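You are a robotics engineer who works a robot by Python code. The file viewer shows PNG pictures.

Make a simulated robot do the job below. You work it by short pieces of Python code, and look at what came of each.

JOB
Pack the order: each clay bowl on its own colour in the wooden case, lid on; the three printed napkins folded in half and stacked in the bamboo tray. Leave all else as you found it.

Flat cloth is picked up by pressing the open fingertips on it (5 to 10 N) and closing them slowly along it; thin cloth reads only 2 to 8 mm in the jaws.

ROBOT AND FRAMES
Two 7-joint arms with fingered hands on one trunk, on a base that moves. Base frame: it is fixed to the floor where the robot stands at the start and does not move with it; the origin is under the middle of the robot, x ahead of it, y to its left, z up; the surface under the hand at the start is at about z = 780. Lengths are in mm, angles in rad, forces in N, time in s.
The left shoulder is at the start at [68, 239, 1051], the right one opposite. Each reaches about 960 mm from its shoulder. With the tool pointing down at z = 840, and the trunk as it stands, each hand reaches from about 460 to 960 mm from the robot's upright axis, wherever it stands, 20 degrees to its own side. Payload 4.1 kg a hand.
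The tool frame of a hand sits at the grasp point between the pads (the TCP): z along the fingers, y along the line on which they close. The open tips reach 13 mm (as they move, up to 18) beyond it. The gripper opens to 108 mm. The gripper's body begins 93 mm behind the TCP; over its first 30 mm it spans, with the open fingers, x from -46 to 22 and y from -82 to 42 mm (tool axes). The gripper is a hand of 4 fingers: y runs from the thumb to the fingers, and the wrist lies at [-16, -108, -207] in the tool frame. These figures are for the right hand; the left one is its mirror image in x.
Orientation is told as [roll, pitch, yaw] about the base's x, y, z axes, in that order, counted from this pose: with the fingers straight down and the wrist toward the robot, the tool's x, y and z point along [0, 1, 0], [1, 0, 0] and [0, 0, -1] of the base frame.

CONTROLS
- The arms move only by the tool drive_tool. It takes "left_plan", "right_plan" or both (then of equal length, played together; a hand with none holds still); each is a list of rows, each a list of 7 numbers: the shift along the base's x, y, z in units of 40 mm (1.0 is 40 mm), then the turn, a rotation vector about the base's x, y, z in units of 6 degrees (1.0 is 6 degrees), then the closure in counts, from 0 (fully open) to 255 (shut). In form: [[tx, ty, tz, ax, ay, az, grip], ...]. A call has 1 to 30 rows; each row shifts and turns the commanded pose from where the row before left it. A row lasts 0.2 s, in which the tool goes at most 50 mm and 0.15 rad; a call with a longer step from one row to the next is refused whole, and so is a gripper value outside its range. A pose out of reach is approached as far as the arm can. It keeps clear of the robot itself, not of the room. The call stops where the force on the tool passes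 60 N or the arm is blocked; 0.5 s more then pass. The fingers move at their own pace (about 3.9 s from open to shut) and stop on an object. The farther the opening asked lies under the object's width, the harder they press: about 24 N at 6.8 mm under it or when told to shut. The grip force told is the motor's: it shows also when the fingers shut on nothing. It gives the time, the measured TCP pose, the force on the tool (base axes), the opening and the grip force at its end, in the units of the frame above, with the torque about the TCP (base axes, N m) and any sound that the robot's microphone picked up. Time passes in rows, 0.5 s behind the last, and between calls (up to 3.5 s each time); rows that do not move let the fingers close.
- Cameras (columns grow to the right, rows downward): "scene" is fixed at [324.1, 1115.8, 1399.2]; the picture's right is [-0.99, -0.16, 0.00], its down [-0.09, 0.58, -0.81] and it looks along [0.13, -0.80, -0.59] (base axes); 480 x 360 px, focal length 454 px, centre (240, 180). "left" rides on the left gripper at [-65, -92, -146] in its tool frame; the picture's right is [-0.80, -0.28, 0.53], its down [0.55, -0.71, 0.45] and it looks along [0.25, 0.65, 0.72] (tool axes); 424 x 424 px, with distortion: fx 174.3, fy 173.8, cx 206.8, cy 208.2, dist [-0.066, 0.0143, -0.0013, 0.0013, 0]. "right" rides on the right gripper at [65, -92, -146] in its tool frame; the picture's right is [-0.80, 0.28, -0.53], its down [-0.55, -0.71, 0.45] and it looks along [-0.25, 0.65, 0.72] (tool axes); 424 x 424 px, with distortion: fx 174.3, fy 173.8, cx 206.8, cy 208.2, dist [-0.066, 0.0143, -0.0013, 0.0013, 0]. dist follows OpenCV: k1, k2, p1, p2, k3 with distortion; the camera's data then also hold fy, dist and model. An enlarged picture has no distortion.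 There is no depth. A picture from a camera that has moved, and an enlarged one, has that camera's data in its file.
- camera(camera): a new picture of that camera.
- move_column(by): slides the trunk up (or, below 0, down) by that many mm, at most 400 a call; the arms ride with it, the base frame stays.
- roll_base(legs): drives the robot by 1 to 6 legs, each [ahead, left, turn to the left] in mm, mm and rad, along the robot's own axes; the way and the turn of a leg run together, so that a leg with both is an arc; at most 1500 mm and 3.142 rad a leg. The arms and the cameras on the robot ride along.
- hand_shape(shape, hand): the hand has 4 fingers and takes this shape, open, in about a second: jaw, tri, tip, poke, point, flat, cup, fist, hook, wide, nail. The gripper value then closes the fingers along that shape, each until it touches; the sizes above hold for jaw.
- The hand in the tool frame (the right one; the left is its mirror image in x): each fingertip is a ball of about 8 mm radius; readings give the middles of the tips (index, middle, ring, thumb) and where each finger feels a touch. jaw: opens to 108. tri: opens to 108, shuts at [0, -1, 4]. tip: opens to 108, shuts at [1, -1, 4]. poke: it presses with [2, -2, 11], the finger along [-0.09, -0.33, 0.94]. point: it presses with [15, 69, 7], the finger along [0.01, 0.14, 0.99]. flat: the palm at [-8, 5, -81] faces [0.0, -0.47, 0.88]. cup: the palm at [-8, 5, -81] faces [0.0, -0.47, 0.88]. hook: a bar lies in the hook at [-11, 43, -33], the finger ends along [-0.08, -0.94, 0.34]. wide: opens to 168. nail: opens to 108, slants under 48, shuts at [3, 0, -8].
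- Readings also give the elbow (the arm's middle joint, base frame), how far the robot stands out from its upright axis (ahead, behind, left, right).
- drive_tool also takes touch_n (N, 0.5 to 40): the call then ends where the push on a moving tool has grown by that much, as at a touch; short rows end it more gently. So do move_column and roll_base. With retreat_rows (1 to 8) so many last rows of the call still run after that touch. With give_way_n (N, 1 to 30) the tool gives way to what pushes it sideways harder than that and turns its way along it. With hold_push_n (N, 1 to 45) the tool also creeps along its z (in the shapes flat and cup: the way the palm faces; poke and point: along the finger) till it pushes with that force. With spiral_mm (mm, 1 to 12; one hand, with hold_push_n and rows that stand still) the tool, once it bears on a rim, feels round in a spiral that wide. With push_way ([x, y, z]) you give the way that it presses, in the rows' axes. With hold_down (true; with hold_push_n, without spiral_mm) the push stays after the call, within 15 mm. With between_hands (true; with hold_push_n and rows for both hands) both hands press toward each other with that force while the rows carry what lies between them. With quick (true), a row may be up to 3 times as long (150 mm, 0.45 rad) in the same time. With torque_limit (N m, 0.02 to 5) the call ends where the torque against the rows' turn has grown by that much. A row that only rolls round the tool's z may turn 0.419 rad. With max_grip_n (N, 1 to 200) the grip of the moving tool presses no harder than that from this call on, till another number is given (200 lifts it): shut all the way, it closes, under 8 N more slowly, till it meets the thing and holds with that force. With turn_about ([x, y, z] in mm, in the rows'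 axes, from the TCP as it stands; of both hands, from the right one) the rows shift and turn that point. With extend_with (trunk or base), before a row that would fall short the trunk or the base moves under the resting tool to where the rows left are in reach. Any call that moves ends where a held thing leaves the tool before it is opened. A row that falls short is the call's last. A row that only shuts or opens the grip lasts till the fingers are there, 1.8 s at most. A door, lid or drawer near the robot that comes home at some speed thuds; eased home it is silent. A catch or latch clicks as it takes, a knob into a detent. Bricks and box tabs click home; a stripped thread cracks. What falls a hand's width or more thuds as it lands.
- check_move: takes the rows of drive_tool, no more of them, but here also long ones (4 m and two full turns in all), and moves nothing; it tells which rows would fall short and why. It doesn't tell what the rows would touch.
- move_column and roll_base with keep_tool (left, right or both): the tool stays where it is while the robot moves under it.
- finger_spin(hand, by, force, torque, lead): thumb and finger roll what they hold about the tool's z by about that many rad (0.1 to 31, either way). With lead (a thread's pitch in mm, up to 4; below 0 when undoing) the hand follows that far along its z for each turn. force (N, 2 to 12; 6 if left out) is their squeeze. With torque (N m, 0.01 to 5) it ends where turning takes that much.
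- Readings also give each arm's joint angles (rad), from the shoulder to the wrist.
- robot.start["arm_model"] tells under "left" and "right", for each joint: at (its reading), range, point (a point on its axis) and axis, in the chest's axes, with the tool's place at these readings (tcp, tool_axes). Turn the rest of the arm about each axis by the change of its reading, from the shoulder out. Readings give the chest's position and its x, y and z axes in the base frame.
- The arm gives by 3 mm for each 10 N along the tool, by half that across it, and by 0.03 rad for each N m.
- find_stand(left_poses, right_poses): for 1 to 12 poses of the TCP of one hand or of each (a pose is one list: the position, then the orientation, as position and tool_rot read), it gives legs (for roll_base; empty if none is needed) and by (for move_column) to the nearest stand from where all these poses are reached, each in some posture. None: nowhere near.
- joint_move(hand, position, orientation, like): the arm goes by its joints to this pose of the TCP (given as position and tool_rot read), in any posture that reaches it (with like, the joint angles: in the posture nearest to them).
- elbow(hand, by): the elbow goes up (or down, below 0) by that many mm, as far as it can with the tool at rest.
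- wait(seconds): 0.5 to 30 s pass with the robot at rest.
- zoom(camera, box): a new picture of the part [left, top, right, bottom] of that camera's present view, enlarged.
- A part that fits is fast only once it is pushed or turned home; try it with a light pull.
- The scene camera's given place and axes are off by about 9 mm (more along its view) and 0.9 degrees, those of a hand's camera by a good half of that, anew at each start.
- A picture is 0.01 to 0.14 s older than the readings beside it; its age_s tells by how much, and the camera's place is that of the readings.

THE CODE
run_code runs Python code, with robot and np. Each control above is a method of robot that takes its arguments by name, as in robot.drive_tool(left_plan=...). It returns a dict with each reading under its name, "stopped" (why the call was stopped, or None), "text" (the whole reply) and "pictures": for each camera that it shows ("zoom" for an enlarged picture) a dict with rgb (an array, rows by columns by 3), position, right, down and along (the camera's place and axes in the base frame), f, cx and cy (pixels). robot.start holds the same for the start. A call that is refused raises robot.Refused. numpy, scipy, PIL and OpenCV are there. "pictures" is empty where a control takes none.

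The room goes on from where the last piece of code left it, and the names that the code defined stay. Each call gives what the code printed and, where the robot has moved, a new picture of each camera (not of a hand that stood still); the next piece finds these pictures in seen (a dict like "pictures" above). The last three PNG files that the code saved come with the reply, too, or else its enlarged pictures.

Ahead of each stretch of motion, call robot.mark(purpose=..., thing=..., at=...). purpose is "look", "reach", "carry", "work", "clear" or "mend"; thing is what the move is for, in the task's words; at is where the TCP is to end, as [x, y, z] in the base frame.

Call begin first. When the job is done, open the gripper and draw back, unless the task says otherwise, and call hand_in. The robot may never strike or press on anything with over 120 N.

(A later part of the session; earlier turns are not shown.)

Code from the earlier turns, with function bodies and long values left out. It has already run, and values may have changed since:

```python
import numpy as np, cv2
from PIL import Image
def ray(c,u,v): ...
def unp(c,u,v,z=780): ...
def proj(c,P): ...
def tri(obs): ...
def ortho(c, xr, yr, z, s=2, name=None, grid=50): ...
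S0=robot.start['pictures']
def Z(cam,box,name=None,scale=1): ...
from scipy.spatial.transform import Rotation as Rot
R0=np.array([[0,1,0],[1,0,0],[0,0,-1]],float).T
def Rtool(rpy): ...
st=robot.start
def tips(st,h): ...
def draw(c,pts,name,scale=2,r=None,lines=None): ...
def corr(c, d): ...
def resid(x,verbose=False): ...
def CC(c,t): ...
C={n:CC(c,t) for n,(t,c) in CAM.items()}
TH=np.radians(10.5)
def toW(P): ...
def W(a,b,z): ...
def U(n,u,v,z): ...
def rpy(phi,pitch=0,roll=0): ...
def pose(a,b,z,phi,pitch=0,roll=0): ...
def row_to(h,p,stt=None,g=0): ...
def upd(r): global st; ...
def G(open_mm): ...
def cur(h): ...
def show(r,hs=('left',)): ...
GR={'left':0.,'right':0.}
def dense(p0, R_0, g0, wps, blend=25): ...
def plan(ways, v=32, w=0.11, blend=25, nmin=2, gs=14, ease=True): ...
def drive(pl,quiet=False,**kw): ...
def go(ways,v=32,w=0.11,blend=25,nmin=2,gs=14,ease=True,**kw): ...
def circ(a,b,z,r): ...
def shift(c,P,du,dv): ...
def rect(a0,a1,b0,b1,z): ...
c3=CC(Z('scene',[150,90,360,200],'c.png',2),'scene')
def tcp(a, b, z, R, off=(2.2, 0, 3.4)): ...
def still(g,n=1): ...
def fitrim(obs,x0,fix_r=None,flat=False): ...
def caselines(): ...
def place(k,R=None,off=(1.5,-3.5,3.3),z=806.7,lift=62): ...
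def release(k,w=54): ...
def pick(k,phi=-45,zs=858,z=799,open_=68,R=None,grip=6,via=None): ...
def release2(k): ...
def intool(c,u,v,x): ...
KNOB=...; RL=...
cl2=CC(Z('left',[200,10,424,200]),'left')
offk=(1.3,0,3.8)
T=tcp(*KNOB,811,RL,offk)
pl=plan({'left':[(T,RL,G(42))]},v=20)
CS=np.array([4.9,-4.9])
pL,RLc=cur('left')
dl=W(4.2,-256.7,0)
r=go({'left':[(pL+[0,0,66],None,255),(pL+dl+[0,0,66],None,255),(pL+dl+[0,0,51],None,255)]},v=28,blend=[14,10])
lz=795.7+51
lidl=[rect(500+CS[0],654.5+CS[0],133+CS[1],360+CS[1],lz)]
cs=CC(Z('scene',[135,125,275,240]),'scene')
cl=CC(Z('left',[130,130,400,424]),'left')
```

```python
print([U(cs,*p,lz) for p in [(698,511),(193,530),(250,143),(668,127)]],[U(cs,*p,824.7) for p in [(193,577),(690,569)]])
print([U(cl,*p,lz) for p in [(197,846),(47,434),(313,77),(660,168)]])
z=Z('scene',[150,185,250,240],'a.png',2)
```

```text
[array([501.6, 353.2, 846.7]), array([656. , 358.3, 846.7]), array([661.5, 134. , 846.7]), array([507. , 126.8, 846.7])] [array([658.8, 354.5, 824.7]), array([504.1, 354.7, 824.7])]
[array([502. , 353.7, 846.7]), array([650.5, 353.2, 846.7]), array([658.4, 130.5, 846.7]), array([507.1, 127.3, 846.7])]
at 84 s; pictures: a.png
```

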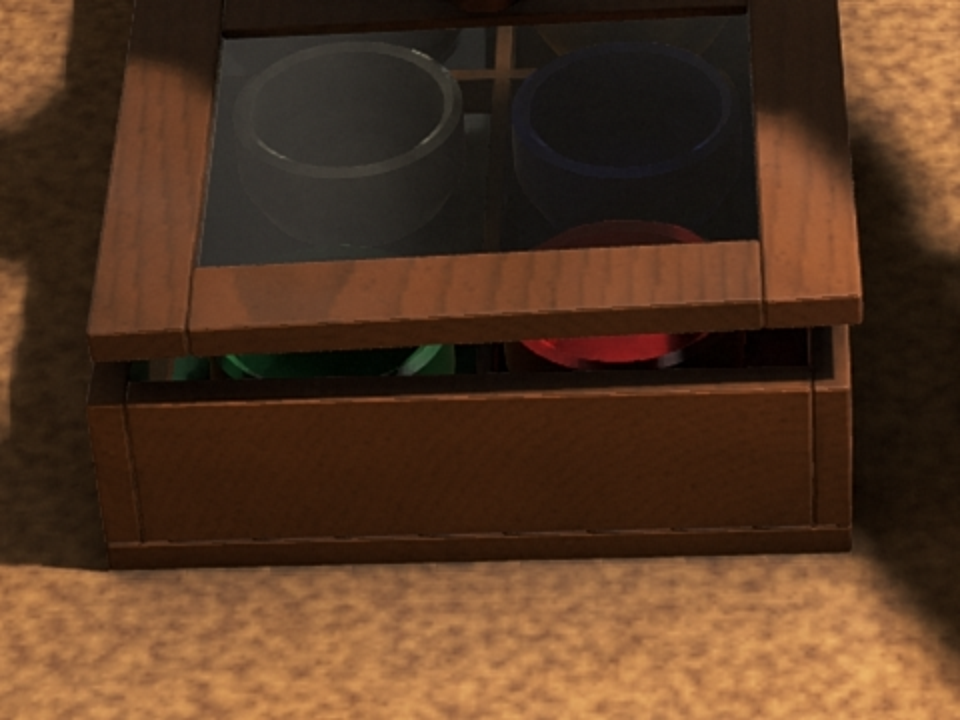

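```python
p,Rr=cur('left')
R2=Rot.from_euler('z',-1.4,degrees=True)*Rr
r=go({'left':[(p+W(0.1,-1.2,-4),R2,255),(p+W(0.1,-1.2,-17),R2,255)]},v=3,blend=2,ease=False,touch_n=6)
print(r['left_fingertips'],'lift',r['left_position'][2]-pL[2])
z=Z('scene',[150,185,250,240],'a.png',2)
cl=CC(Z('left',[130,130,400,424]),'left'); draw(cl,None,'b.png',r=8,lines=caselines()[:1])
```

```text
t 86.0 stopped stopped in row 6 (left hand): the force on the tool changed by as much as was asked; the commanded pose now lies on the row's line, as far along as the tool got
left W [581.3 238.9 852. ] rpy [ -0.2  -0.3 -26. ] w 16.1 gf 13.8 F [0.0, 0.7, 0.0] T [0.02, 0.08, 0.16]
left_touch [[-6.1, 8.0, 5.1], [7.5, 9.7, 3.4], None, [0.6, -11.9, 3.2]]
[[-9.1, 12.9, 3.9], [10.3, 15.4, 5.0], [28.1, -5.0, -70.0], [-0.1, -18.3, 3.3]] lift 37.5
at 86 s; pictures: scene, left, a.png, b.png
```

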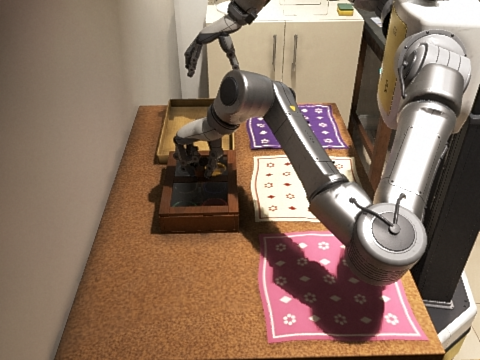

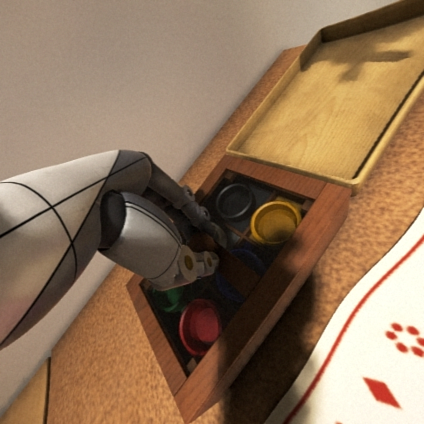

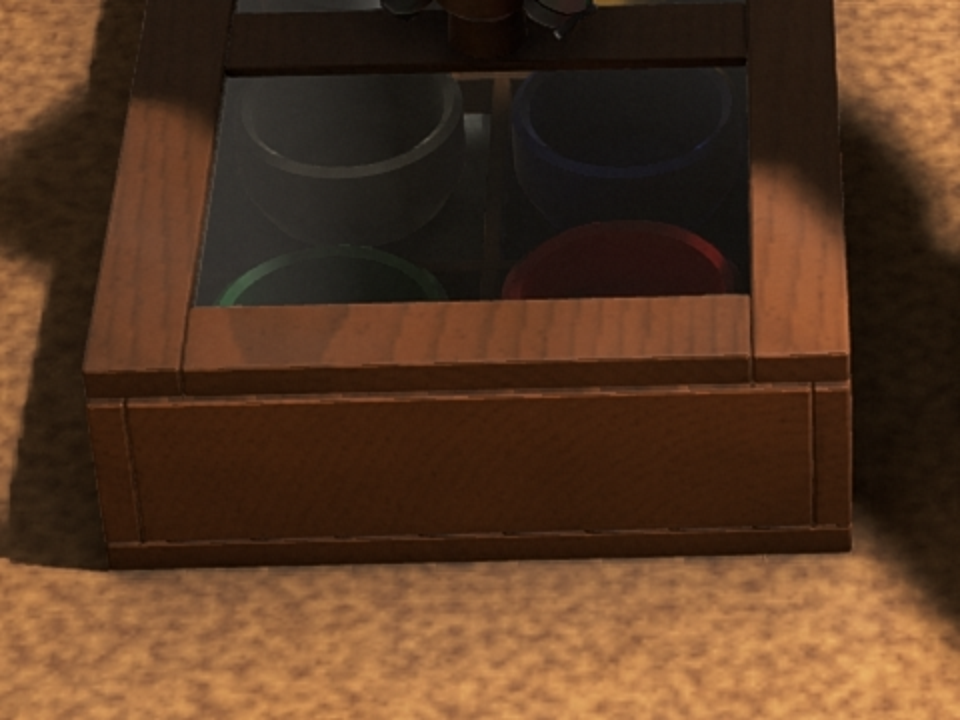

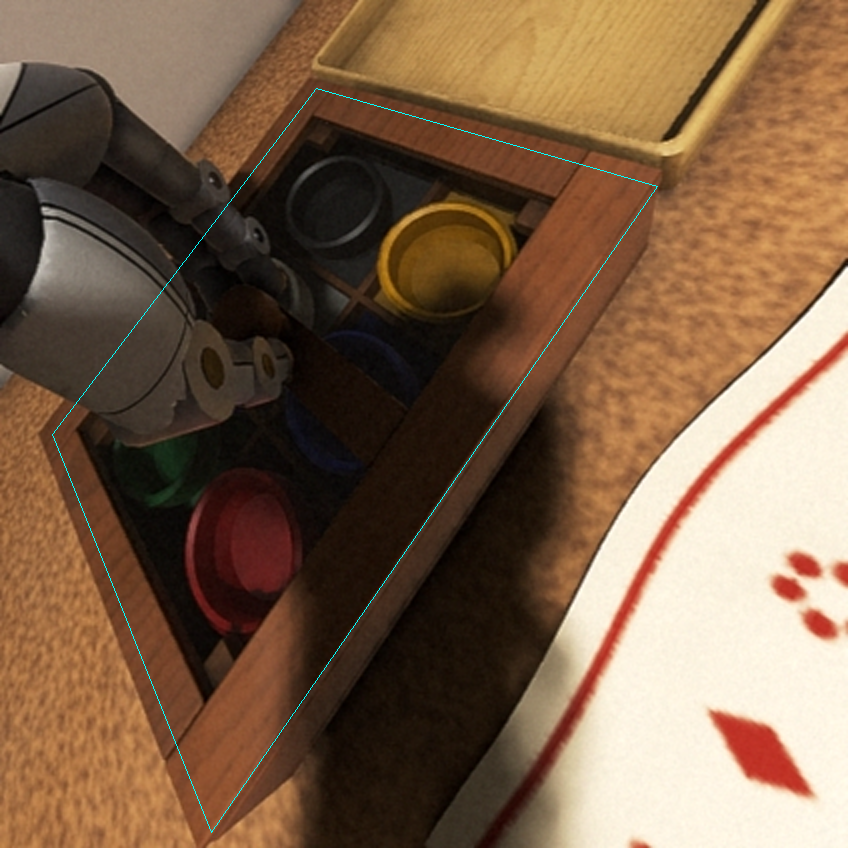

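```python
p,Rr=cur('left')
robot.mark(purpose='clear',thing='lid of the wooden case',at=list(p+[0,0,80]))
drive({'left_plan':still(G(36))},quiet=True)
r=go({'left':[(p+[0,0,35],None,G(48)),(W(560,235,935),rpy(-10),G(60))]},v=26)
z=Z('scene',[140,130,260,240],'a.png',2)
sc=CC(robot.camera(camera='scene')['pictures']['scene'],'scene')
print('floor',[toW(unp(sc,u,v,0)).round(0) for u,v in [(478,140),(478,250),(478,350),(400,170),(400,140)]])
l0=CC(S0['left'],'left')
print('left table',[toW(unp(l0,u,v,760)).round(0) for u,v in [(28,355),(128,284),(183,420),(5,420),(110,400)]])
print('cabinet',[toW(unp(sc,u,v,0)).round(0) for u,v in [(375,190),(383,190)]])
for nm,bc in (('purple',-77),('white',206),('pink',488)):
    for extra in (0,1):
        L=[pose(339,bc+100,795,0),pose(339,bc+100,930,0)];Rr_=[pose(339,bc-100,795,0),pose(339,bc-100,930,0)]
        if extra: L+=[pose(540,52,920,0),pose(645,52,810,0,20)];Rr_+=[pose(540,-148,920,0),pose(645,-148,810,0,20)]
        print(nm,extra,robot.find_stand(left_poses=L,right_poses=Rr_)['text'])
```

```text
t 89.4 stopped None
left W [560.  235.6 934.3] rpy [  0.1   0.  -10.3] w 59.0 gf 0.0 F [0.3, -0.9, 0.1] T [0.14, -0.02, 0.08]
floor [array([ -971., -1280.,     0.]), array([-551., -361.,    0.]), array([-331.,  122.,    0.]), array([-404., -978.,    0.]), array([ -503., -1293.,     0.])]
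left table [array([ 799., 1298.,  760.]), array([731., 732., 760.]), array([426., 657., 760.]), array([ 650., 1323.,  760.]), array([514., 837., 760.])]
cabinet [array([-220., -802.,    0.]), array([-260., -801.,    0.])]
purple 0 legs: [[-75.0, 0.0, 0.0]]
by: 0.0
purple 1 legs: []
by: -200.0
white 0 legs: [[0.0, -75.0, 0.0]]
by: 0.0
white 1 legs: [[0.0, -75.0, 0.0]]
by: 0.0
pink 0 legs: [[0.0, 150.0, 0.0], [0.0, 0.0, 0.262]]
by: 0.0
pink 1 legs: [[0.0, 150.0, 0.0], [0.0, 0.0, 0.262]]
by: 100.0
at 89 s; pictures: scene, left, a.png
```

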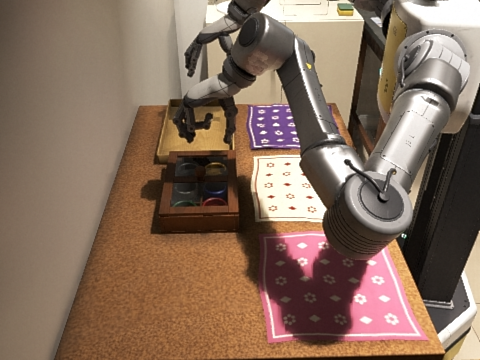

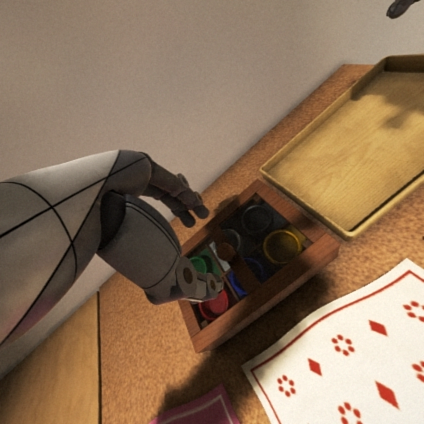

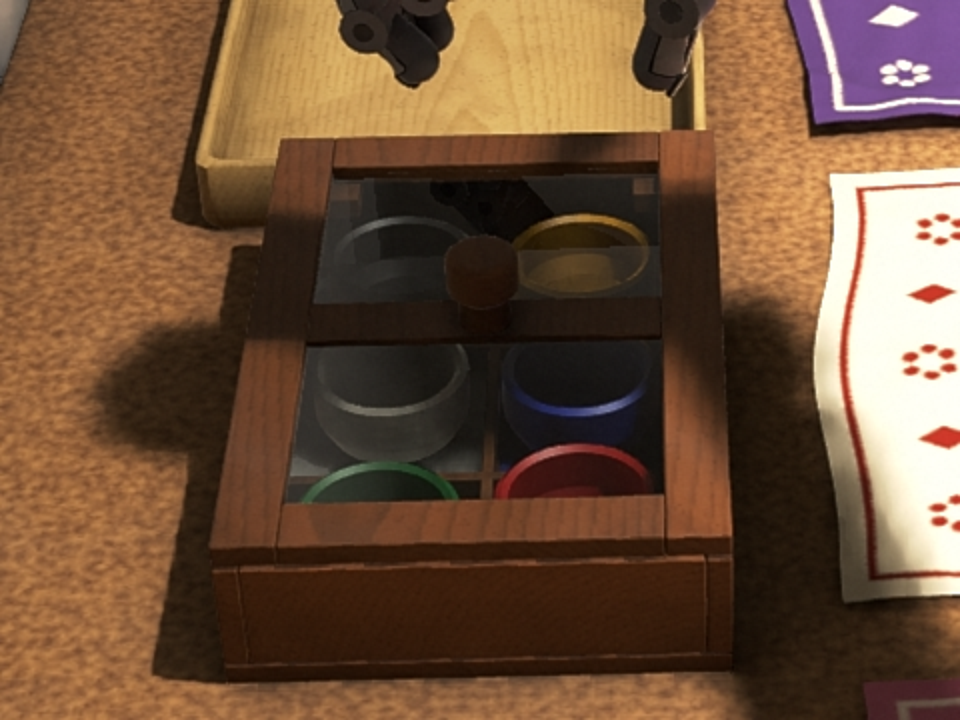

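```python
AM=robot.start['arm_model']
def fk(h,q):
    m=AM[h]; Rm=np.eye(3); t=np.zeros(3); pts=[];axs=[]
    for i in range(7):
        ax=np.array(m['axis'][i]);ax=ax/np.linalg.norm(ax);pt=np.array(m['point'][i])
        pts.append(Rm@pt+t);axs.append(Rm@ax)
        Ri=Rot.from_rotvec(ax*(q[i]-m['at'][i])).as_matrix()
        t=Rm@(pt-Ri@pt)+t; Rm=Rm@Ri
    return Rm@np.array(m['tcp'])+t, Rm@np.array(m['tool_axes']).T, np.array(pts),np.array(axs)
def ik(h,p,Rt,q0,iters=60,null=0.02):
    rg=np.array(AM[h]['range']); q=np.array(q0,float); mid=rg.mean(1); hw=(rg[:,1]-rg[:,0])/2
    for it in range(iters):
        P,Rm,pts,axs=fk(h,q)
        e=np.r_[(p-P)/300,Rot.from_matrix(Rt@Rm.T).as_rotvec()]
        J=np.r_[np.cross(axs,P-pts).T/300,axs.T]
        Ji=J.T@np.linalg.inv(J@J.T+1e-4*np.eye(6))
        g=-((q-mid)/hw)**5*null*10
        dq=Ji@e+(np.eye(7)-Ji@J)@g*(it<iters-5)
        dq*=min(1,0.3/(np.abs(dq).max()+1e-9))
        q=np.clip(q+dq,rg[:,0]+0.02,rg[:,1]-0.02)
    P,Rm,pts,axs=fk(h,q)
    return q,np.linalg.norm(p-P)+300*Rot.from_matrix(Rt@Rm.T).magnitude(),np.min(np.minimum(q-rg[:,0],rg[:,1]-q)),pts
def chest(ab,hd,zc): 
    return W(ab[0],ab[1],zc), Rot.from_euler('z',TH+np.radians(hd)).as_matrix()
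for h in ('left','right'):
    P,Rm,pts,_=fk(h,st[h+'_joint angles']); print(h,(P+st['chest position']).round(),st[h+'_position'],st[h+'_joint angles'],st[h+'_elbow'])
def evalstand(ab,hd,zc,keys):
    o,Rc=chest(ab,hd,zc); out=[]
    for nm,(a,bc,z,pit) in keys:
        s=nm
        for h,sg in (('left',1),('right',-1)):
            q0=QS[h]
            q,e,mg,pts=ik(h,Rc.T@(W(a,bc+sg*100,z)-o),Rc.T@rpy(0,pit).as_matrix()@R0,q0)
            s+=f' | {h[0]} e{e:.0f} m{mg:.2f} q{q.round(1)} elb{(pts[3]+[0,0,zc]).round()}'
        out.append(s)
    return out
ql=np.array(st['left_joint angles']); QS={'left':ql,'right':np.array(st['right_joint angles'])}
keys=[('purp',(339,-77,795,0)),('whit',(339,206,795,0)),('pink',(339,488,795,0)),('tray',(645,-48,815,15))]
for ab,hd,zc in (((-150,100),0,1050),((-150,100),0,1150),((-150,150),0,1100)):
    print(ab,hd,zc); print('\n'.join(evalstand(ab,hd,zc,keys)))
```

```text
left [505. 332. 939.] [507.7, 333.7, 934.3] [0.517, 1.274, -0.15, 2.512, 1.115, -1.686, 1.063] [216.0, 590.0, 979.0]
right [555.  32. 948.] [557.8, 34.0, 944.1] [1.703, 0.656, -1.201, 1.824, -1.97, 1.604, -1.639] [456.0, -315.0, 1163.0]
(-150, 100) 0 1050
purp | l e0 m0.27 q[ 1.6  0.5 -1.7  2.2  0.8 -1.6  2.2] elb[ 471.  258. 1090.] | r e0 m0.22 q[ 1.2  1.5 -1.3  2.3 -2.2  1.1 -1.8] elb[ 252. -581. 1109.]
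whit | l e64 m0.02 q[ 0.8  1.2 -1.1  2.5  0.6 -1.5  1.6] elb[288. 551. 983.] | r e0 m0.46 q[ 1.8  0.6 -1.7  2.1 -2.1  1.3 -1.1] elb[ 452. -275. 1190.]
pink | l e0 m0.26 q[-0.2  1.4  0.1  2.3  1.  -1.   0.7] elb[ 57. 616. 986.] | r e0 m0.30 q[ 2.  -0.1 -1.7  1.2 -1.8  1.2 -1.3] elb[ 399.  -22. 1156.]
tray | l e0 m0.60 q[ 1.5  0.2 -1.2  0.8  1.2 -1.3  0.9] elb[ 466.  170. 1037.] | r e0 m0.19 q[ 1.4  0.8 -1.4  0.8 -1.6  1.1 -2.8] elb[ 439. -391. 1076.]
(-150, 100) 0 1150
purp | l e0 m0.30 q[ 1.2  0.4 -1.6  2.1  0.5 -1.7  2. ] elb[ 444.  273. 1029.] | r e0 m0.28 q[ 0.9  1.3 -1.2  2.2 -2.5  1.1 -1.8] elb[ 262. -578. 1131.]
whit | l e0 m0.10 q[ 0.5  1.  -1.   2.4  0.3 -1.5  1.4] elb[239. 528. 963.] | r e0 m0.53 q[ 1.7  0.5 -1.8  2.  -2.3  1.3 -1. ] elb[ 470. -254. 1212.]
pink | l e0 m0.37 q[-0.2  1.2 -0.1  2.1  0.7 -1.   0.7] elb[  51.  595. 1011.] | r e0 m0.19 q[ 1.8 -0.2 -1.7  1.1 -2.   1.2 -1.3] elb[ 401.  -11. 1175.]
tray | l e0 m0.48 q[ 1.4  0.1 -1.2  0.7  1.1 -1.2  0.9] elb[ 451.  143. 1079.] | r e0 m0.16 q[ 1.3  0.7 -1.4  0.7 -1.6  1.  -2.8] elb[ 442. -378. 1120.]
(-150, 150) 0 1100
purp | l e0 m0.39 q[ 1.5  0.3 -1.7  2.1  0.8 -1.6  2.2] elb[ 470.  211. 1079.] | r e0 m0.29 q[ 1.   1.5 -1.2  2.2 -2.3  1.  -1.9] elb[ 215. -599. 1138.]
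whit | l e0 m0.02 q[ 0.9  1.  -1.3  2.5  0.4 -1.6  1.6] elb[324. 507. 984.] | r e0 m0.39 q[ 1.7  0.7 -1.8  2.1 -2.3  1.3 -1.1] elb[ 455. -327. 1187.]
pink | l e0 m0.21 q[-0.1  1.3 -0.2  2.3  0.7 -1.   0.9] elb[  76.  609. 1007.] | r e0 m0.36 q[ 1.9 -0.  -1.7  1.4 -1.9  1.2 -1.2] elb[ 421.  -52. 1186.]
tray | l e11 m0.44 q[ 1.6  0.  -1.6  0.6  1.5 -1.1  1. ] elb[ 450.  105. 1094.] | r e0 m0.08 q[ 1.3  0.8 -1.4  0.7 -1.6  1.  -2.9] elb[ 430. -409. 1094.]
at 89 s; pictures: none, as the robot has not moved
```

```python
import itertools,time
QS={'left':np.array([1.0,0.8,-1.2,1.8,0.8,-1.4,1.5]),'right':np.array([1.4,0.8,-1.4,1.8,-2.0,1.2,-1.6])}
keys=[('purp',(339,-77,795,0)),('purpU',(339,-77,930,0)),('whit',(339,206,795,0)),('whitU',(339,206,930,0)),('pink',(339,488,795,0)),('pinkU',(339,488,930,0)),('tray',(645,-48,815,15))]
def score(ab,hd,zc):
    o,Rc=chest(ab,hd,zc); ms=[]
    for nm,(a,bc,z,pit) in keys:
        for h,sg in (('left',1),('right',-1)):
            q,e,mg,pts=ik(h,Rc.T@(W(a,bc+sg*100,z)-o),Rc.T@rpy(0,pit).as_matrix()@R0,QS[h],iters=25)
            ms.append(-e/100 if e>2 else min(mg,q[3]-0.35))
    return np.array(ms)
t0=time.time();res=[]
for a_,b_,hd,zc in itertools.product((-150,-190),(50,110),(0,-10),(1080,1160)):
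    m=score((a_,b_),hd,zc); res.append((m.min(),a_,b_,hd,zc,m.round(2)))
    if time.time()-t0>50: break
for x in sorted(res,key=lambda x:-x[0]): print(x[1:5],round(x[0],2),x[5])
```

```text
(-190, 50, 0, 1080) -0.14 [ 0.31  0.33  0.23  0.34  0.09  0.68 -0.14  0.67  0.46  0.14  0.4   0.25
 -0.02  0.05]
(-190, 50, 0, 1160) -0.23 [ 0.37  0.38  0.26  0.32  0.22  0.58  0.03  0.66  0.58  0.04  0.42  0.19
 -0.2  -0.23]
(-190, 110, 0, 1080) -0.3 [ 0.36  0.36  0.35  0.36  0.09  0.56 -0.19  0.55  0.35  0.31  0.27  0.43
 -0.3  -0.25]
(-190, 110, 0, 1160) -0.63 [ 0.36  0.41  0.38  0.35  0.22  0.51  0.03  0.54  0.47  0.23  0.3   0.36
 -0.5  -0.63]
(-150, 50, 0, 1160) -0.81 [ 0.28  0.27  0.15  0.19  0.12  0.58 -0.81  0.56  0.52  0.05  0.33  0.19
  0.5   0.25]
(-150, 110, 0, 1160) -0.85 [ 0.28  0.3   0.28  0.22  0.12  0.49 -0.85  0.43  0.4   0.22  0.21  0.36
  0.2   0.14]
(-150, 50, 0, 1080) -1.06 [ 0.21  0.21  0.12  0.21 -0.3   0.58 -1.06  0.57  0.39  0.14  0.3   0.26
  0.63  0.27]
(-150, 110, 0, 1080) -1.11 [ 0.3   0.23  0.25  0.24 -0.34  0.45 -1.11  0.44  0.27  0.3   0.17  0.43
  0.4   0.17]
(-150, 50, -10, 1160) -1.65 [ 0.21  0.37  0.02  0.33  0.04  0.58 -1.65  0.7  -1.29 -1.64  0.35 -0.24
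  0.78 -0.31]
(-150, 110, -10, 1160) -1.82 [ 0.2   0.4   0.14  0.34  0.02  0.53 -1.82  0.56  0.49  0.03  0.24  0.18
  0.7  -0.66]
(-190, 110, -10, 1080) -1.92 [ 0.3   0.49  0.21  0.49 -0.33  0.7  -1.08  0.69  0.37  0.11  0.22  0.24
  0.47 -1.92]
(-150, 50, -10, 1080) -1.94 [ 0.08  0.34 -0.24  0.34 -1.04  0.66 -1.94  0.69  0.46 -0.82  0.11  0.07
  0.69  0.04]
(-150, 110, -10, 1080) -2.06 [ 0.2   0.36  0.12  0.36 -1.21  0.59 -2.06  0.57  0.34  0.12  0.14  0.25
  0.68 -0.23]
(-190, 50, -10, 1080) -2.66 [ 0.18  0.48  0.09  0.47 -0.18  0.68 -0.94  0.73  0.53 -1.11  0.27  0.03
  0.66 -2.66]
(-190, 110, -10, 1160) -3.41 [ 0.29  0.46  0.24  0.48  0.12  0.55 -0.84  0.68  0.5   0.02  0.28  0.17
  0.31 -3.41]
(-190, 50, -10, 1160) -3.87 [ 0.3   0.43  0.12  0.46  0.13  0.6  -0.69  0.73  0.72 -1.94  0.41 -0.56
  0.55 -3.87]
at 89 s; pictures: none, as the robot has not moved
```

```python
def orthoW(c,ar,br,z,s=2,name=None,grid=50,marks=None):
    c2=dict(c)
    for k in ('position','right','down','along'): c2[k]=toW(c[k])
    im=ortho(c2,ar,br,z,s=s,grid=grid)
    for (a,b) in (marks or []): cv2.circle(im,(int((br[1]-b)*s),int((ar[1]-a)*s)),int(8*s),(0,255,0),1)
    if name: Image.fromarray(im).save(name)
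    return im
orthoW(c3,(190,490),(-230,80),785,s=2.6,name='a.png',grid=25)
orthoW(C['Se'],(190,490),(50,360),783.5,s=2.6,name='b.png',grid=25)
orthoW(C['Sg'],(190,490),(335,645),783.5,s=2.6,name='c.png',grid=25);
```

```text
at 89 s; pictures: a.png, b.png, c.png
```

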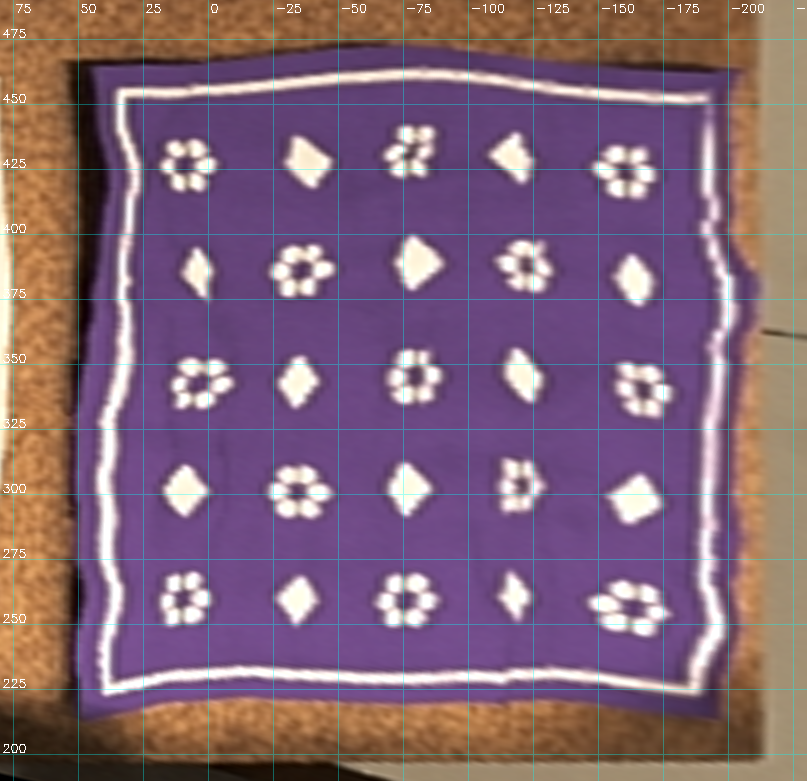

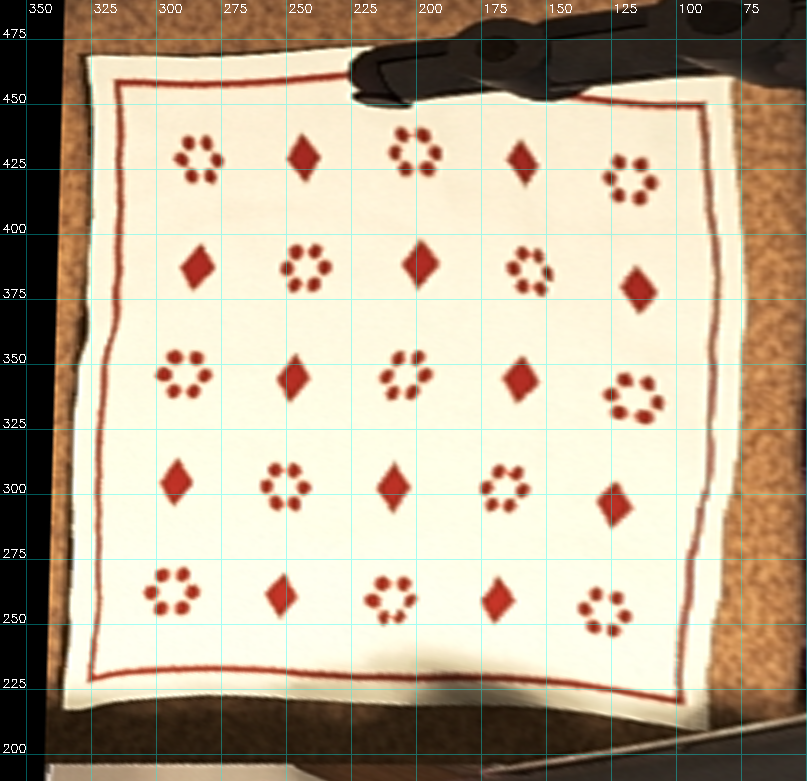

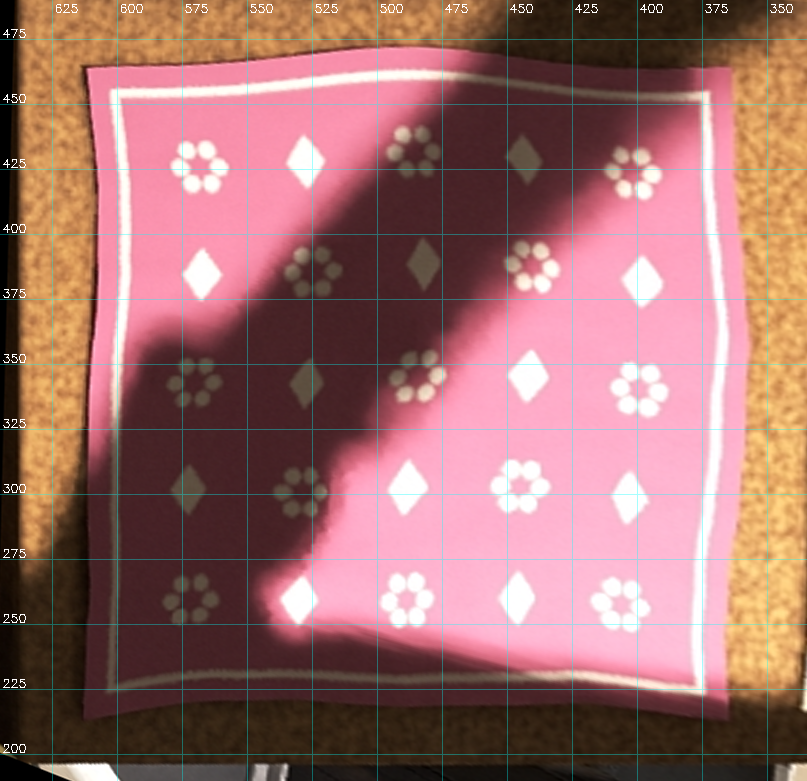

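```python
keys=[('purpA',(345,-79,830,0)),('purp',(340,-79,795,0)),('purpU',(400,-70,915,0)),('whitA',(345,206,830,0)),('whit',(340,206,795,0)),('whitU',(390,180,915,0)),('mid',(420,100,920,0)),('tray',(648,-48,805,15))]
res=[]
for a_,b_,zc in itertools.product((-135,-155,-175),(-40,0),(1150,1220)):
    m=score((a_,b_),0,zc); res.append((m.min(),a_,b_,zc,m.round(2)))
for x in sorted(res,key=lambda x:-x[0]): print(x[1:4],round(x[0],2),x[4])
```

```text
(-135, -40, 1220) 0.15 [0.25 0.28 0.32 0.19 0.22 0.4  0.22 0.5  0.29 0.46 0.15 0.68 0.18 0.69
 0.65 0.23]
(-155, -40, 1150) 0.12 [0.16 0.3  0.21 0.32 0.19 0.44 0.13 0.58 0.18 0.54 0.12 0.72 0.17 0.75
 0.64 0.21]
(-135, 0, 1220) 0.12 [0.3  0.25 0.35 0.17 0.27 0.38 0.18 0.59 0.25 0.54 0.12 0.72 0.18 0.65
 0.57 0.28]
(-155, 0, 1150) 0.09 [0.21 0.27 0.26 0.29 0.24 0.42 0.09 0.68 0.14 0.64 0.1  0.72 0.17 0.68
 0.57 0.26]
(-155, 0, 1220) 0.08 [0.34 0.28 0.39 0.2  0.32 0.44 0.22 0.6  0.29 0.54 0.17 0.72 0.24 0.66
 0.36 0.08]
(-135, -40, 1150) 0.07 [0.11 0.24 0.16 0.26 0.13 0.38 0.08 0.57 0.14 0.53 0.07 0.7  0.11 0.7
 0.79 0.37]
(-175, 0, 1150) 0.04 [0.26 0.34 0.31 0.35 0.3  0.48 0.14 0.69 0.19 0.65 0.16 0.74 0.23 0.74
 0.34 0.04]
(-135, 0, 1150) 0.04 [0.16 0.21 0.21 0.23 0.19 0.35 0.04 0.66 0.1  0.62 0.04 0.7  0.11 0.62
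 0.73 0.38]
(-155, -40, 1220) 0.0 [0.29 0.3  0.36 0.22 0.27 0.47 0.26 0.51 0.33 0.47 0.2  0.69 0.24 0.7
 0.47 0.  ]
(-175, -40, 1150) -0.03 [ 0.21  0.36  0.26  0.38  0.25  0.51  0.18  0.6   0.23  0.56  0.18  0.74
  0.23  0.77  0.45 -0.03]
(-175, 0, 1220) -0.82 [ 0.39  0.31  0.43  0.23  0.38  0.51  0.27  0.6   0.34  0.55  0.23  0.73
  0.3   0.68 -0.09 -0.82]
(-175, -40, 1220) -2.03 [ 0.34  0.32  0.4   0.25  0.33  0.53  0.31  0.53  0.37  0.49  0.26  0.69
  0.3   0.71  0.16 -2.03]
at 89 s; pictures: none, as the robot has not moved
```

```python
def leg_to(ab,hd=0):
    x,y,th=st['robot x, y, heading']; Tg=W(ab[0],ab[1],0)[:2]-[x,y]
    d=np.array([[np.cos(th),np.sin(th)],[-np.sin(th),np.cos(th)]])@Tg
    dth=TH+np.radians(hd)-th
    if abs(dth)>1e-4:
        V=np.array([[np.sin(dth),-(1-np.cos(dth))],[1-np.cos(dth),np.sin(dth)]])/dth; d=np.linalg.solve(V,d)
    return [float(d[0]),float(d[1]),float(dth)]
NAP=dict(purple=((341.5,21),(339.5,-178)),white=((345.5,306),(336,105)),pink=((341.5,587),(339.5,387)))
robot.mark(purpose='reach',thing='purple printed napkin',at=list(W(340,-79,795)))
lg=leg_to((-145,-30)); print(lg)
r=upd(robot.roll_base(legs=[lg])); show(r,('left','right')); print(r['robot x, y, heading'],toW(list(r['robot x, y, heading'][:2])+[0]))
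if not r['stopped']:
    r=upd(robot.move_column(by=160,keep_tool='both')); show(r,('left','right'))
    r=upd(robot.hand_shape(shape='tri',hand='right')); GR['right']=0
    print(r['text'])
```

```text
[-140.78753001013706, -37.16520808022538, 0.1832595714594046]
t 91.1 stopped None
left W [359.6 311.3 935. ] rpy [ 0.1 -0.1  0.2] w 59.1 gf 0.1 F [-0.3, -0.2, 0.8] T [-0.02, -0.06, 0.0]
right W [410.5  11.7 945.2] rpy [-0.1  0.   0.1] w 107.9 gf 0.1 F [0.2, -0.8, -0.3] T [0.28, -0.14, 0.32]
[-137.4, -48.4, 0.189] [-143.91942373  -22.55037632    0.        ]
t 94.2 stopped None
left W [360.7 311.  933.9] rpy [ 0.1 -0.   0.1] w 59.1 gf 0.0 F [0.7, 0.2, 0.7] T [0.0, 0.24, 0.0]
right W [411.6  11.6 943.8] rpy [-0.2  0.1  0.1] w 107.9 gf 0.1 F [-1.1, -0.1, 2.1] T [0.02, 0.03, 0.19]
t: 95.1
left_position: [297.9, 371.5, 934.3]
left_tool_rot: [0.002, 0.0, 0.185]
left_ft_force: [0.7, 0.1, 0.6]
left_torque: [0.01, 0.23, 0.01]
left_width: 59.1
left_finger_force: 0.0
left_shape: tri
left_fingertips: [[-8.6, 36.8, 5.2], [9.9, 38.1, 3.2], [27.1, -7.7, -59.9], [4.4, -37.9, 3.0]]
left_joint angles: [0.183, 0.979, -0.286, 2.45, 0.597, -1.564, 0.878]
left_elbow: [-84.0, 519.0, 1001.0]
right_position: [402.5, 86.3, 944.4]
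right_tool_rot: [-0.002, 0.002, 0.185]
right_ft_force: [-1.1, 0.0, 2.2]
right_torque: [0.01, 0.04, 0.18]
right_width: 105.4
right_finger_force: 0.2
right_shape: tri
right_fingertips: [[9.7, 61.3, 4.2], [-9.8, 62.0, 3.9], [-27.3, -7.8, -57.3], [-6.9, -60.3, 2.6]]
right_joint angles: [1.494, 0.564, -1.372, 1.854, -2.246, 1.491, -1.499]
right_elbow: [378.0, -265.0, 1229.0]
trunk travel left (down, up): [-718.0, 222.0]
robot x, y, heading: [-137.4, -48.4, 0.189]
stands out: [640.0, 290.0, 630.0, 360.0]
chest position: [-135.5, -46.8, 1210.7]
chest axes: [[0.983, 0.1835, -0.0036], [-0.1835, 0.983, -0.0014], [0.0033, 0.0021, 1.0]]
at 95 s; pictures: scene, right, left
```

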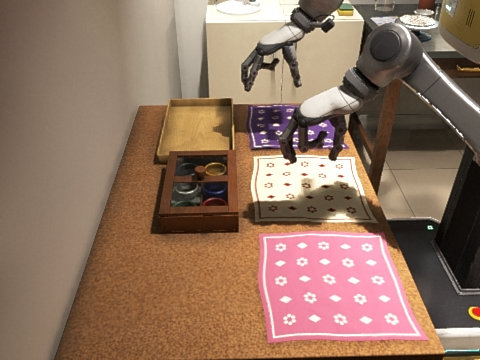

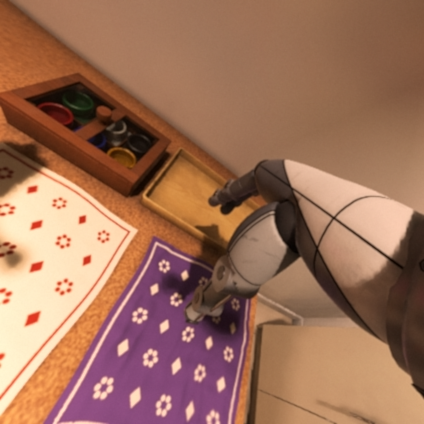

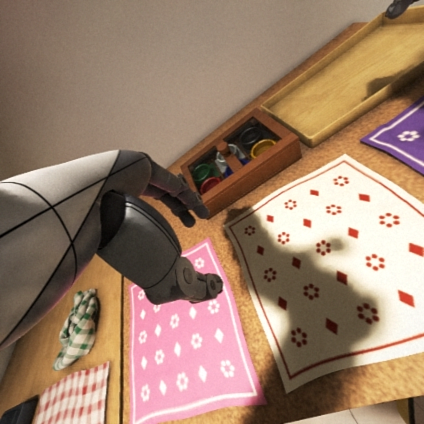

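```python
def traylines(): return [rect(510,695,-200,103,808.6)]
cs=CC(Z('scene',[220,40,380,180]),'scene'); draw(cs,np.r_[tips(st,'left'),tips(st,'right')],'a.png',r=8)
cr=CC(Z('right',[60,130,290,424]),'right'); draw(cr,tips(st,'right'),'b.png',r=8,lines=traylines()+[circ(426.4,4.8,784,11),circ(342.5,3,784,11),circ(340,-167,784,11),circ(259,9,784,11)])
cl=CC(Z('left',[230,0,424,200]),'left'); draw(cl,None,'c.png',lines=traylines()+[circ(426.4,4.8,784,11)])
def both(a,bc,z,pit=0,g=None,half=99.5,dphi=0,da=0):
    return {'left':(W(a+da,bc+half,z),rpy(dphi,pit),g),'right':(W(a-da,bc-half,z),rpy(dphi,pit),g)}
def ways(*L): return {h:[x[h] for x in L] for h in ('left','right')}
pl=plan(ways(both(340,-78.5,840,g=G(56)),both(340,-78.5,796),both(370,-70,900),both(540,-48,880),both(645,-48,810,15)),v=48,w=0.14,ease=False,gs=100)
print(len(pl['left_plan'])); print(robot.check_move(**pl)['text'])
```

```text
16
every row is in reach
left fingertips at the last pose, as now bent (base frame): [[660.0, 166.0, 796.0], [658.0, 185.0, 797.0], [627.0, 196.0, 870.0], [587.0, 165.0, 817.0]]
right fingertips at the last pose, as now bent (base frame): [[715.0, -8.0, 791.0], [720.0, -28.0, 791.0], [672.0, -54.0, 868.0], [603.0, -46.0, 825.0]]
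at 95 s; pictures: scene, a.png, b.png, c.png
```

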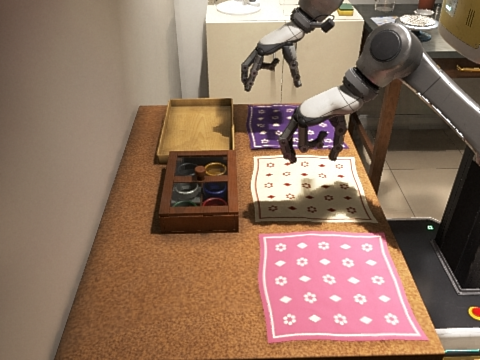

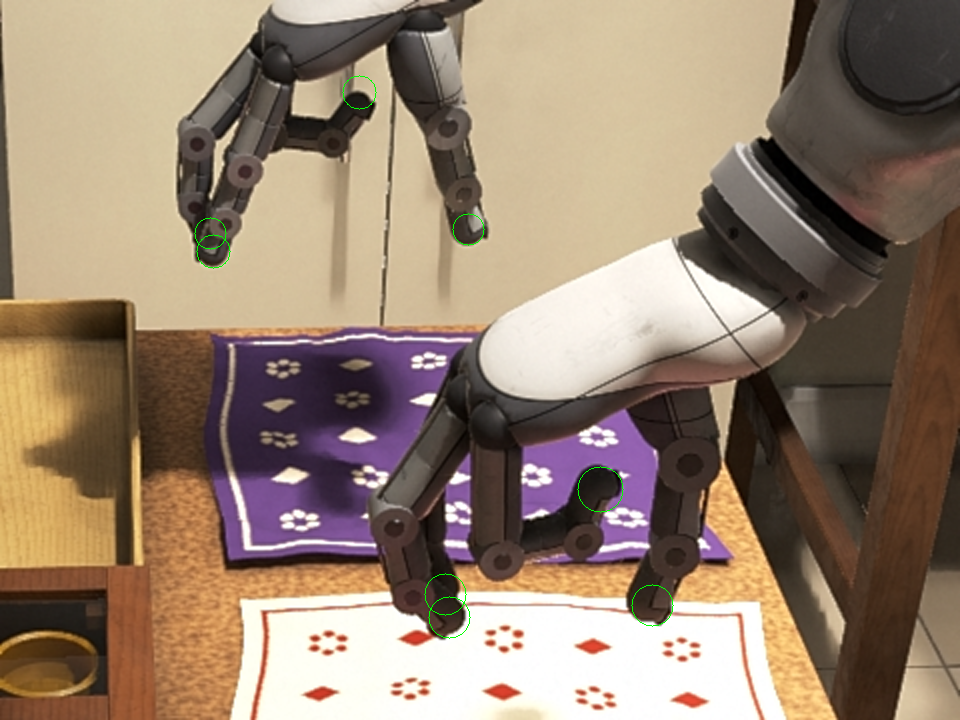

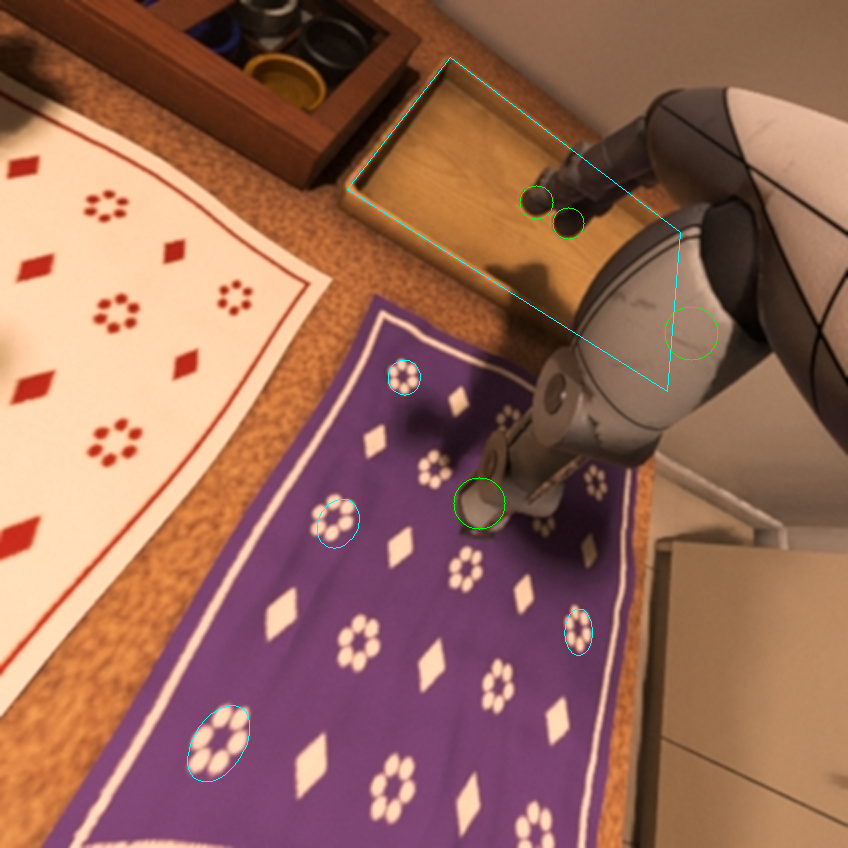

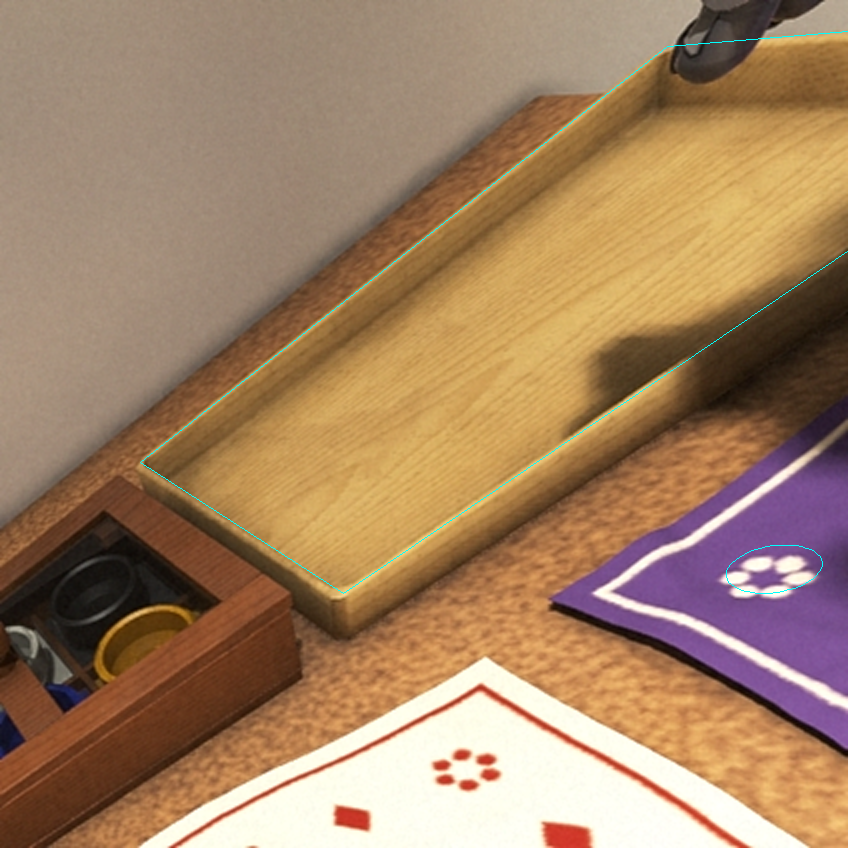

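```python
def napw(k,z,g=None,pit=-1,dphi=0):
    (al,bl),(ar,br)=NAP[k]
    return {'left':(W(al,bl,z),rpy(dphi,pit),g),'right':(W(ar,br,z),rpy(dphi,pit),g)}
robot.mark(purpose='reach',thing='purple printed napkin',at=list(W(*NAP['purple'][0],796)))
r=go(ways(napw('purple',860,G(60)),napw('purple',802,G(56))),v=32,blend=35)
r=drive({'left_plan':still(G(56),3),'right_plan':still(G(56),3)},hold_push_n=7)
print(r['text'])
cs=CC(Z('scene',[225,70,365,175]),'scene'); draw(cs,np.r_[tips(st,'left'),tips(st,'right')],'a.png',r=8)
Z('right',[120,160,320,360],'b.png',2);Z('left',[120,160,320,360],'c.png',2);
```

```text
t 99.0 stopped None
left W [341.1  21.3 802.8] rpy [-0.1 -1.   0.2] w 55.6 gf 0.1 F [0.0, 0.5, -0.9] T [-0.05, -0.18, 0.07]
right W [ 337.9 -178.8  802.5] rpy [ 0.1 -0.9  0.1] w 55.4 gf 0.0 F [0.0, -0.6, 0.4] T [0.13, 0.0, 0.21]
t 100.0 stopped None
left W [340.7  21.  795. ] rpy [-0.1 -1.   0.2] w 55.6 gf 0.1 F [0.7, -0.5, 1.9] T [0.04, 0.14, 0.06]
right W [ 337.9 -178.7  796.9] rpy [ 0.1 -0.9  0.1] w 55.4 gf 0.0 F [0.6, -2.3, 1.6] T [0.37, 0.25, 0.45]
left_mean force [0.16, -0.09, 0.92]
right_mean force [0.6, -1.55, 1.36]
t: 100.0
left_position: [331.2, 82.7, 795.0]
left_tool_rot: [-0.002, -0.017, 0.187]
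left_ft_force: [0.7, -0.5, 1.9]
left_mean force: [0.16, -0.09, 0.92]
left_torque: [0.04, 0.14, 0.06]
left_width: 55.6
left_finger_force: 0.1
left_shape: tri
left_fingertips: [[-9.4, 34.5, 4.9], [9.1, 36.1, 3.7], [27.4, -8.4, -59.0], [2.9, -35.6, 3.7]]
left_joint angles: [0.408, 0.396, -1.082, 2.133, -0.087, -1.707, 1.223]
left_elbow: [37.0, 340.0, 884.0]
right_position: [364.8, -114.1, 796.9]
right_tool_rot: [0.002, -0.016, 0.185]
right_ft_force: [0.6, -2.3, 1.6]
right_mean force: [0.6, -1.55, 1.36]
right_torque: [0.37, 0.25, 0.45]
right_width: 55.4
right_finger_force: 0.0
right_shape: tri
right_fingertips: [[8.8, 35.3, 5.1], [-9.0, 35.0, 4.8], [-27.0, -8.3, -59.2], [-3.0, -35.5, 2.8]]
right_joint angles: [1.161, 0.942, -1.59, 2.199, -2.681, 1.316, -1.375]
right_elbow: [328.0, -439.0, 1159.0]
left joints allow a turn about the tool's z of: [5.76, -0.524]
right joints allow a turn about the tool's z of: [5.934, -2.269]
trunk travel left (down, up): [-718.0, 222.0]
robot x, y, heading: [-137.4, -48.4, 0.189]
stands out: [560.0, 290.0, 420.0, 550.0]
chest position: [-135.3, -49.2, 1210.3]
chest axes: [[0.983, 0.1835, -0.0034], [-0.1835, 0.983, 0.0006], [0.0035, 0.0001, 1.0]]
at 100 s; pictures: scene, right, left, a.png, b.png, c.png
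```

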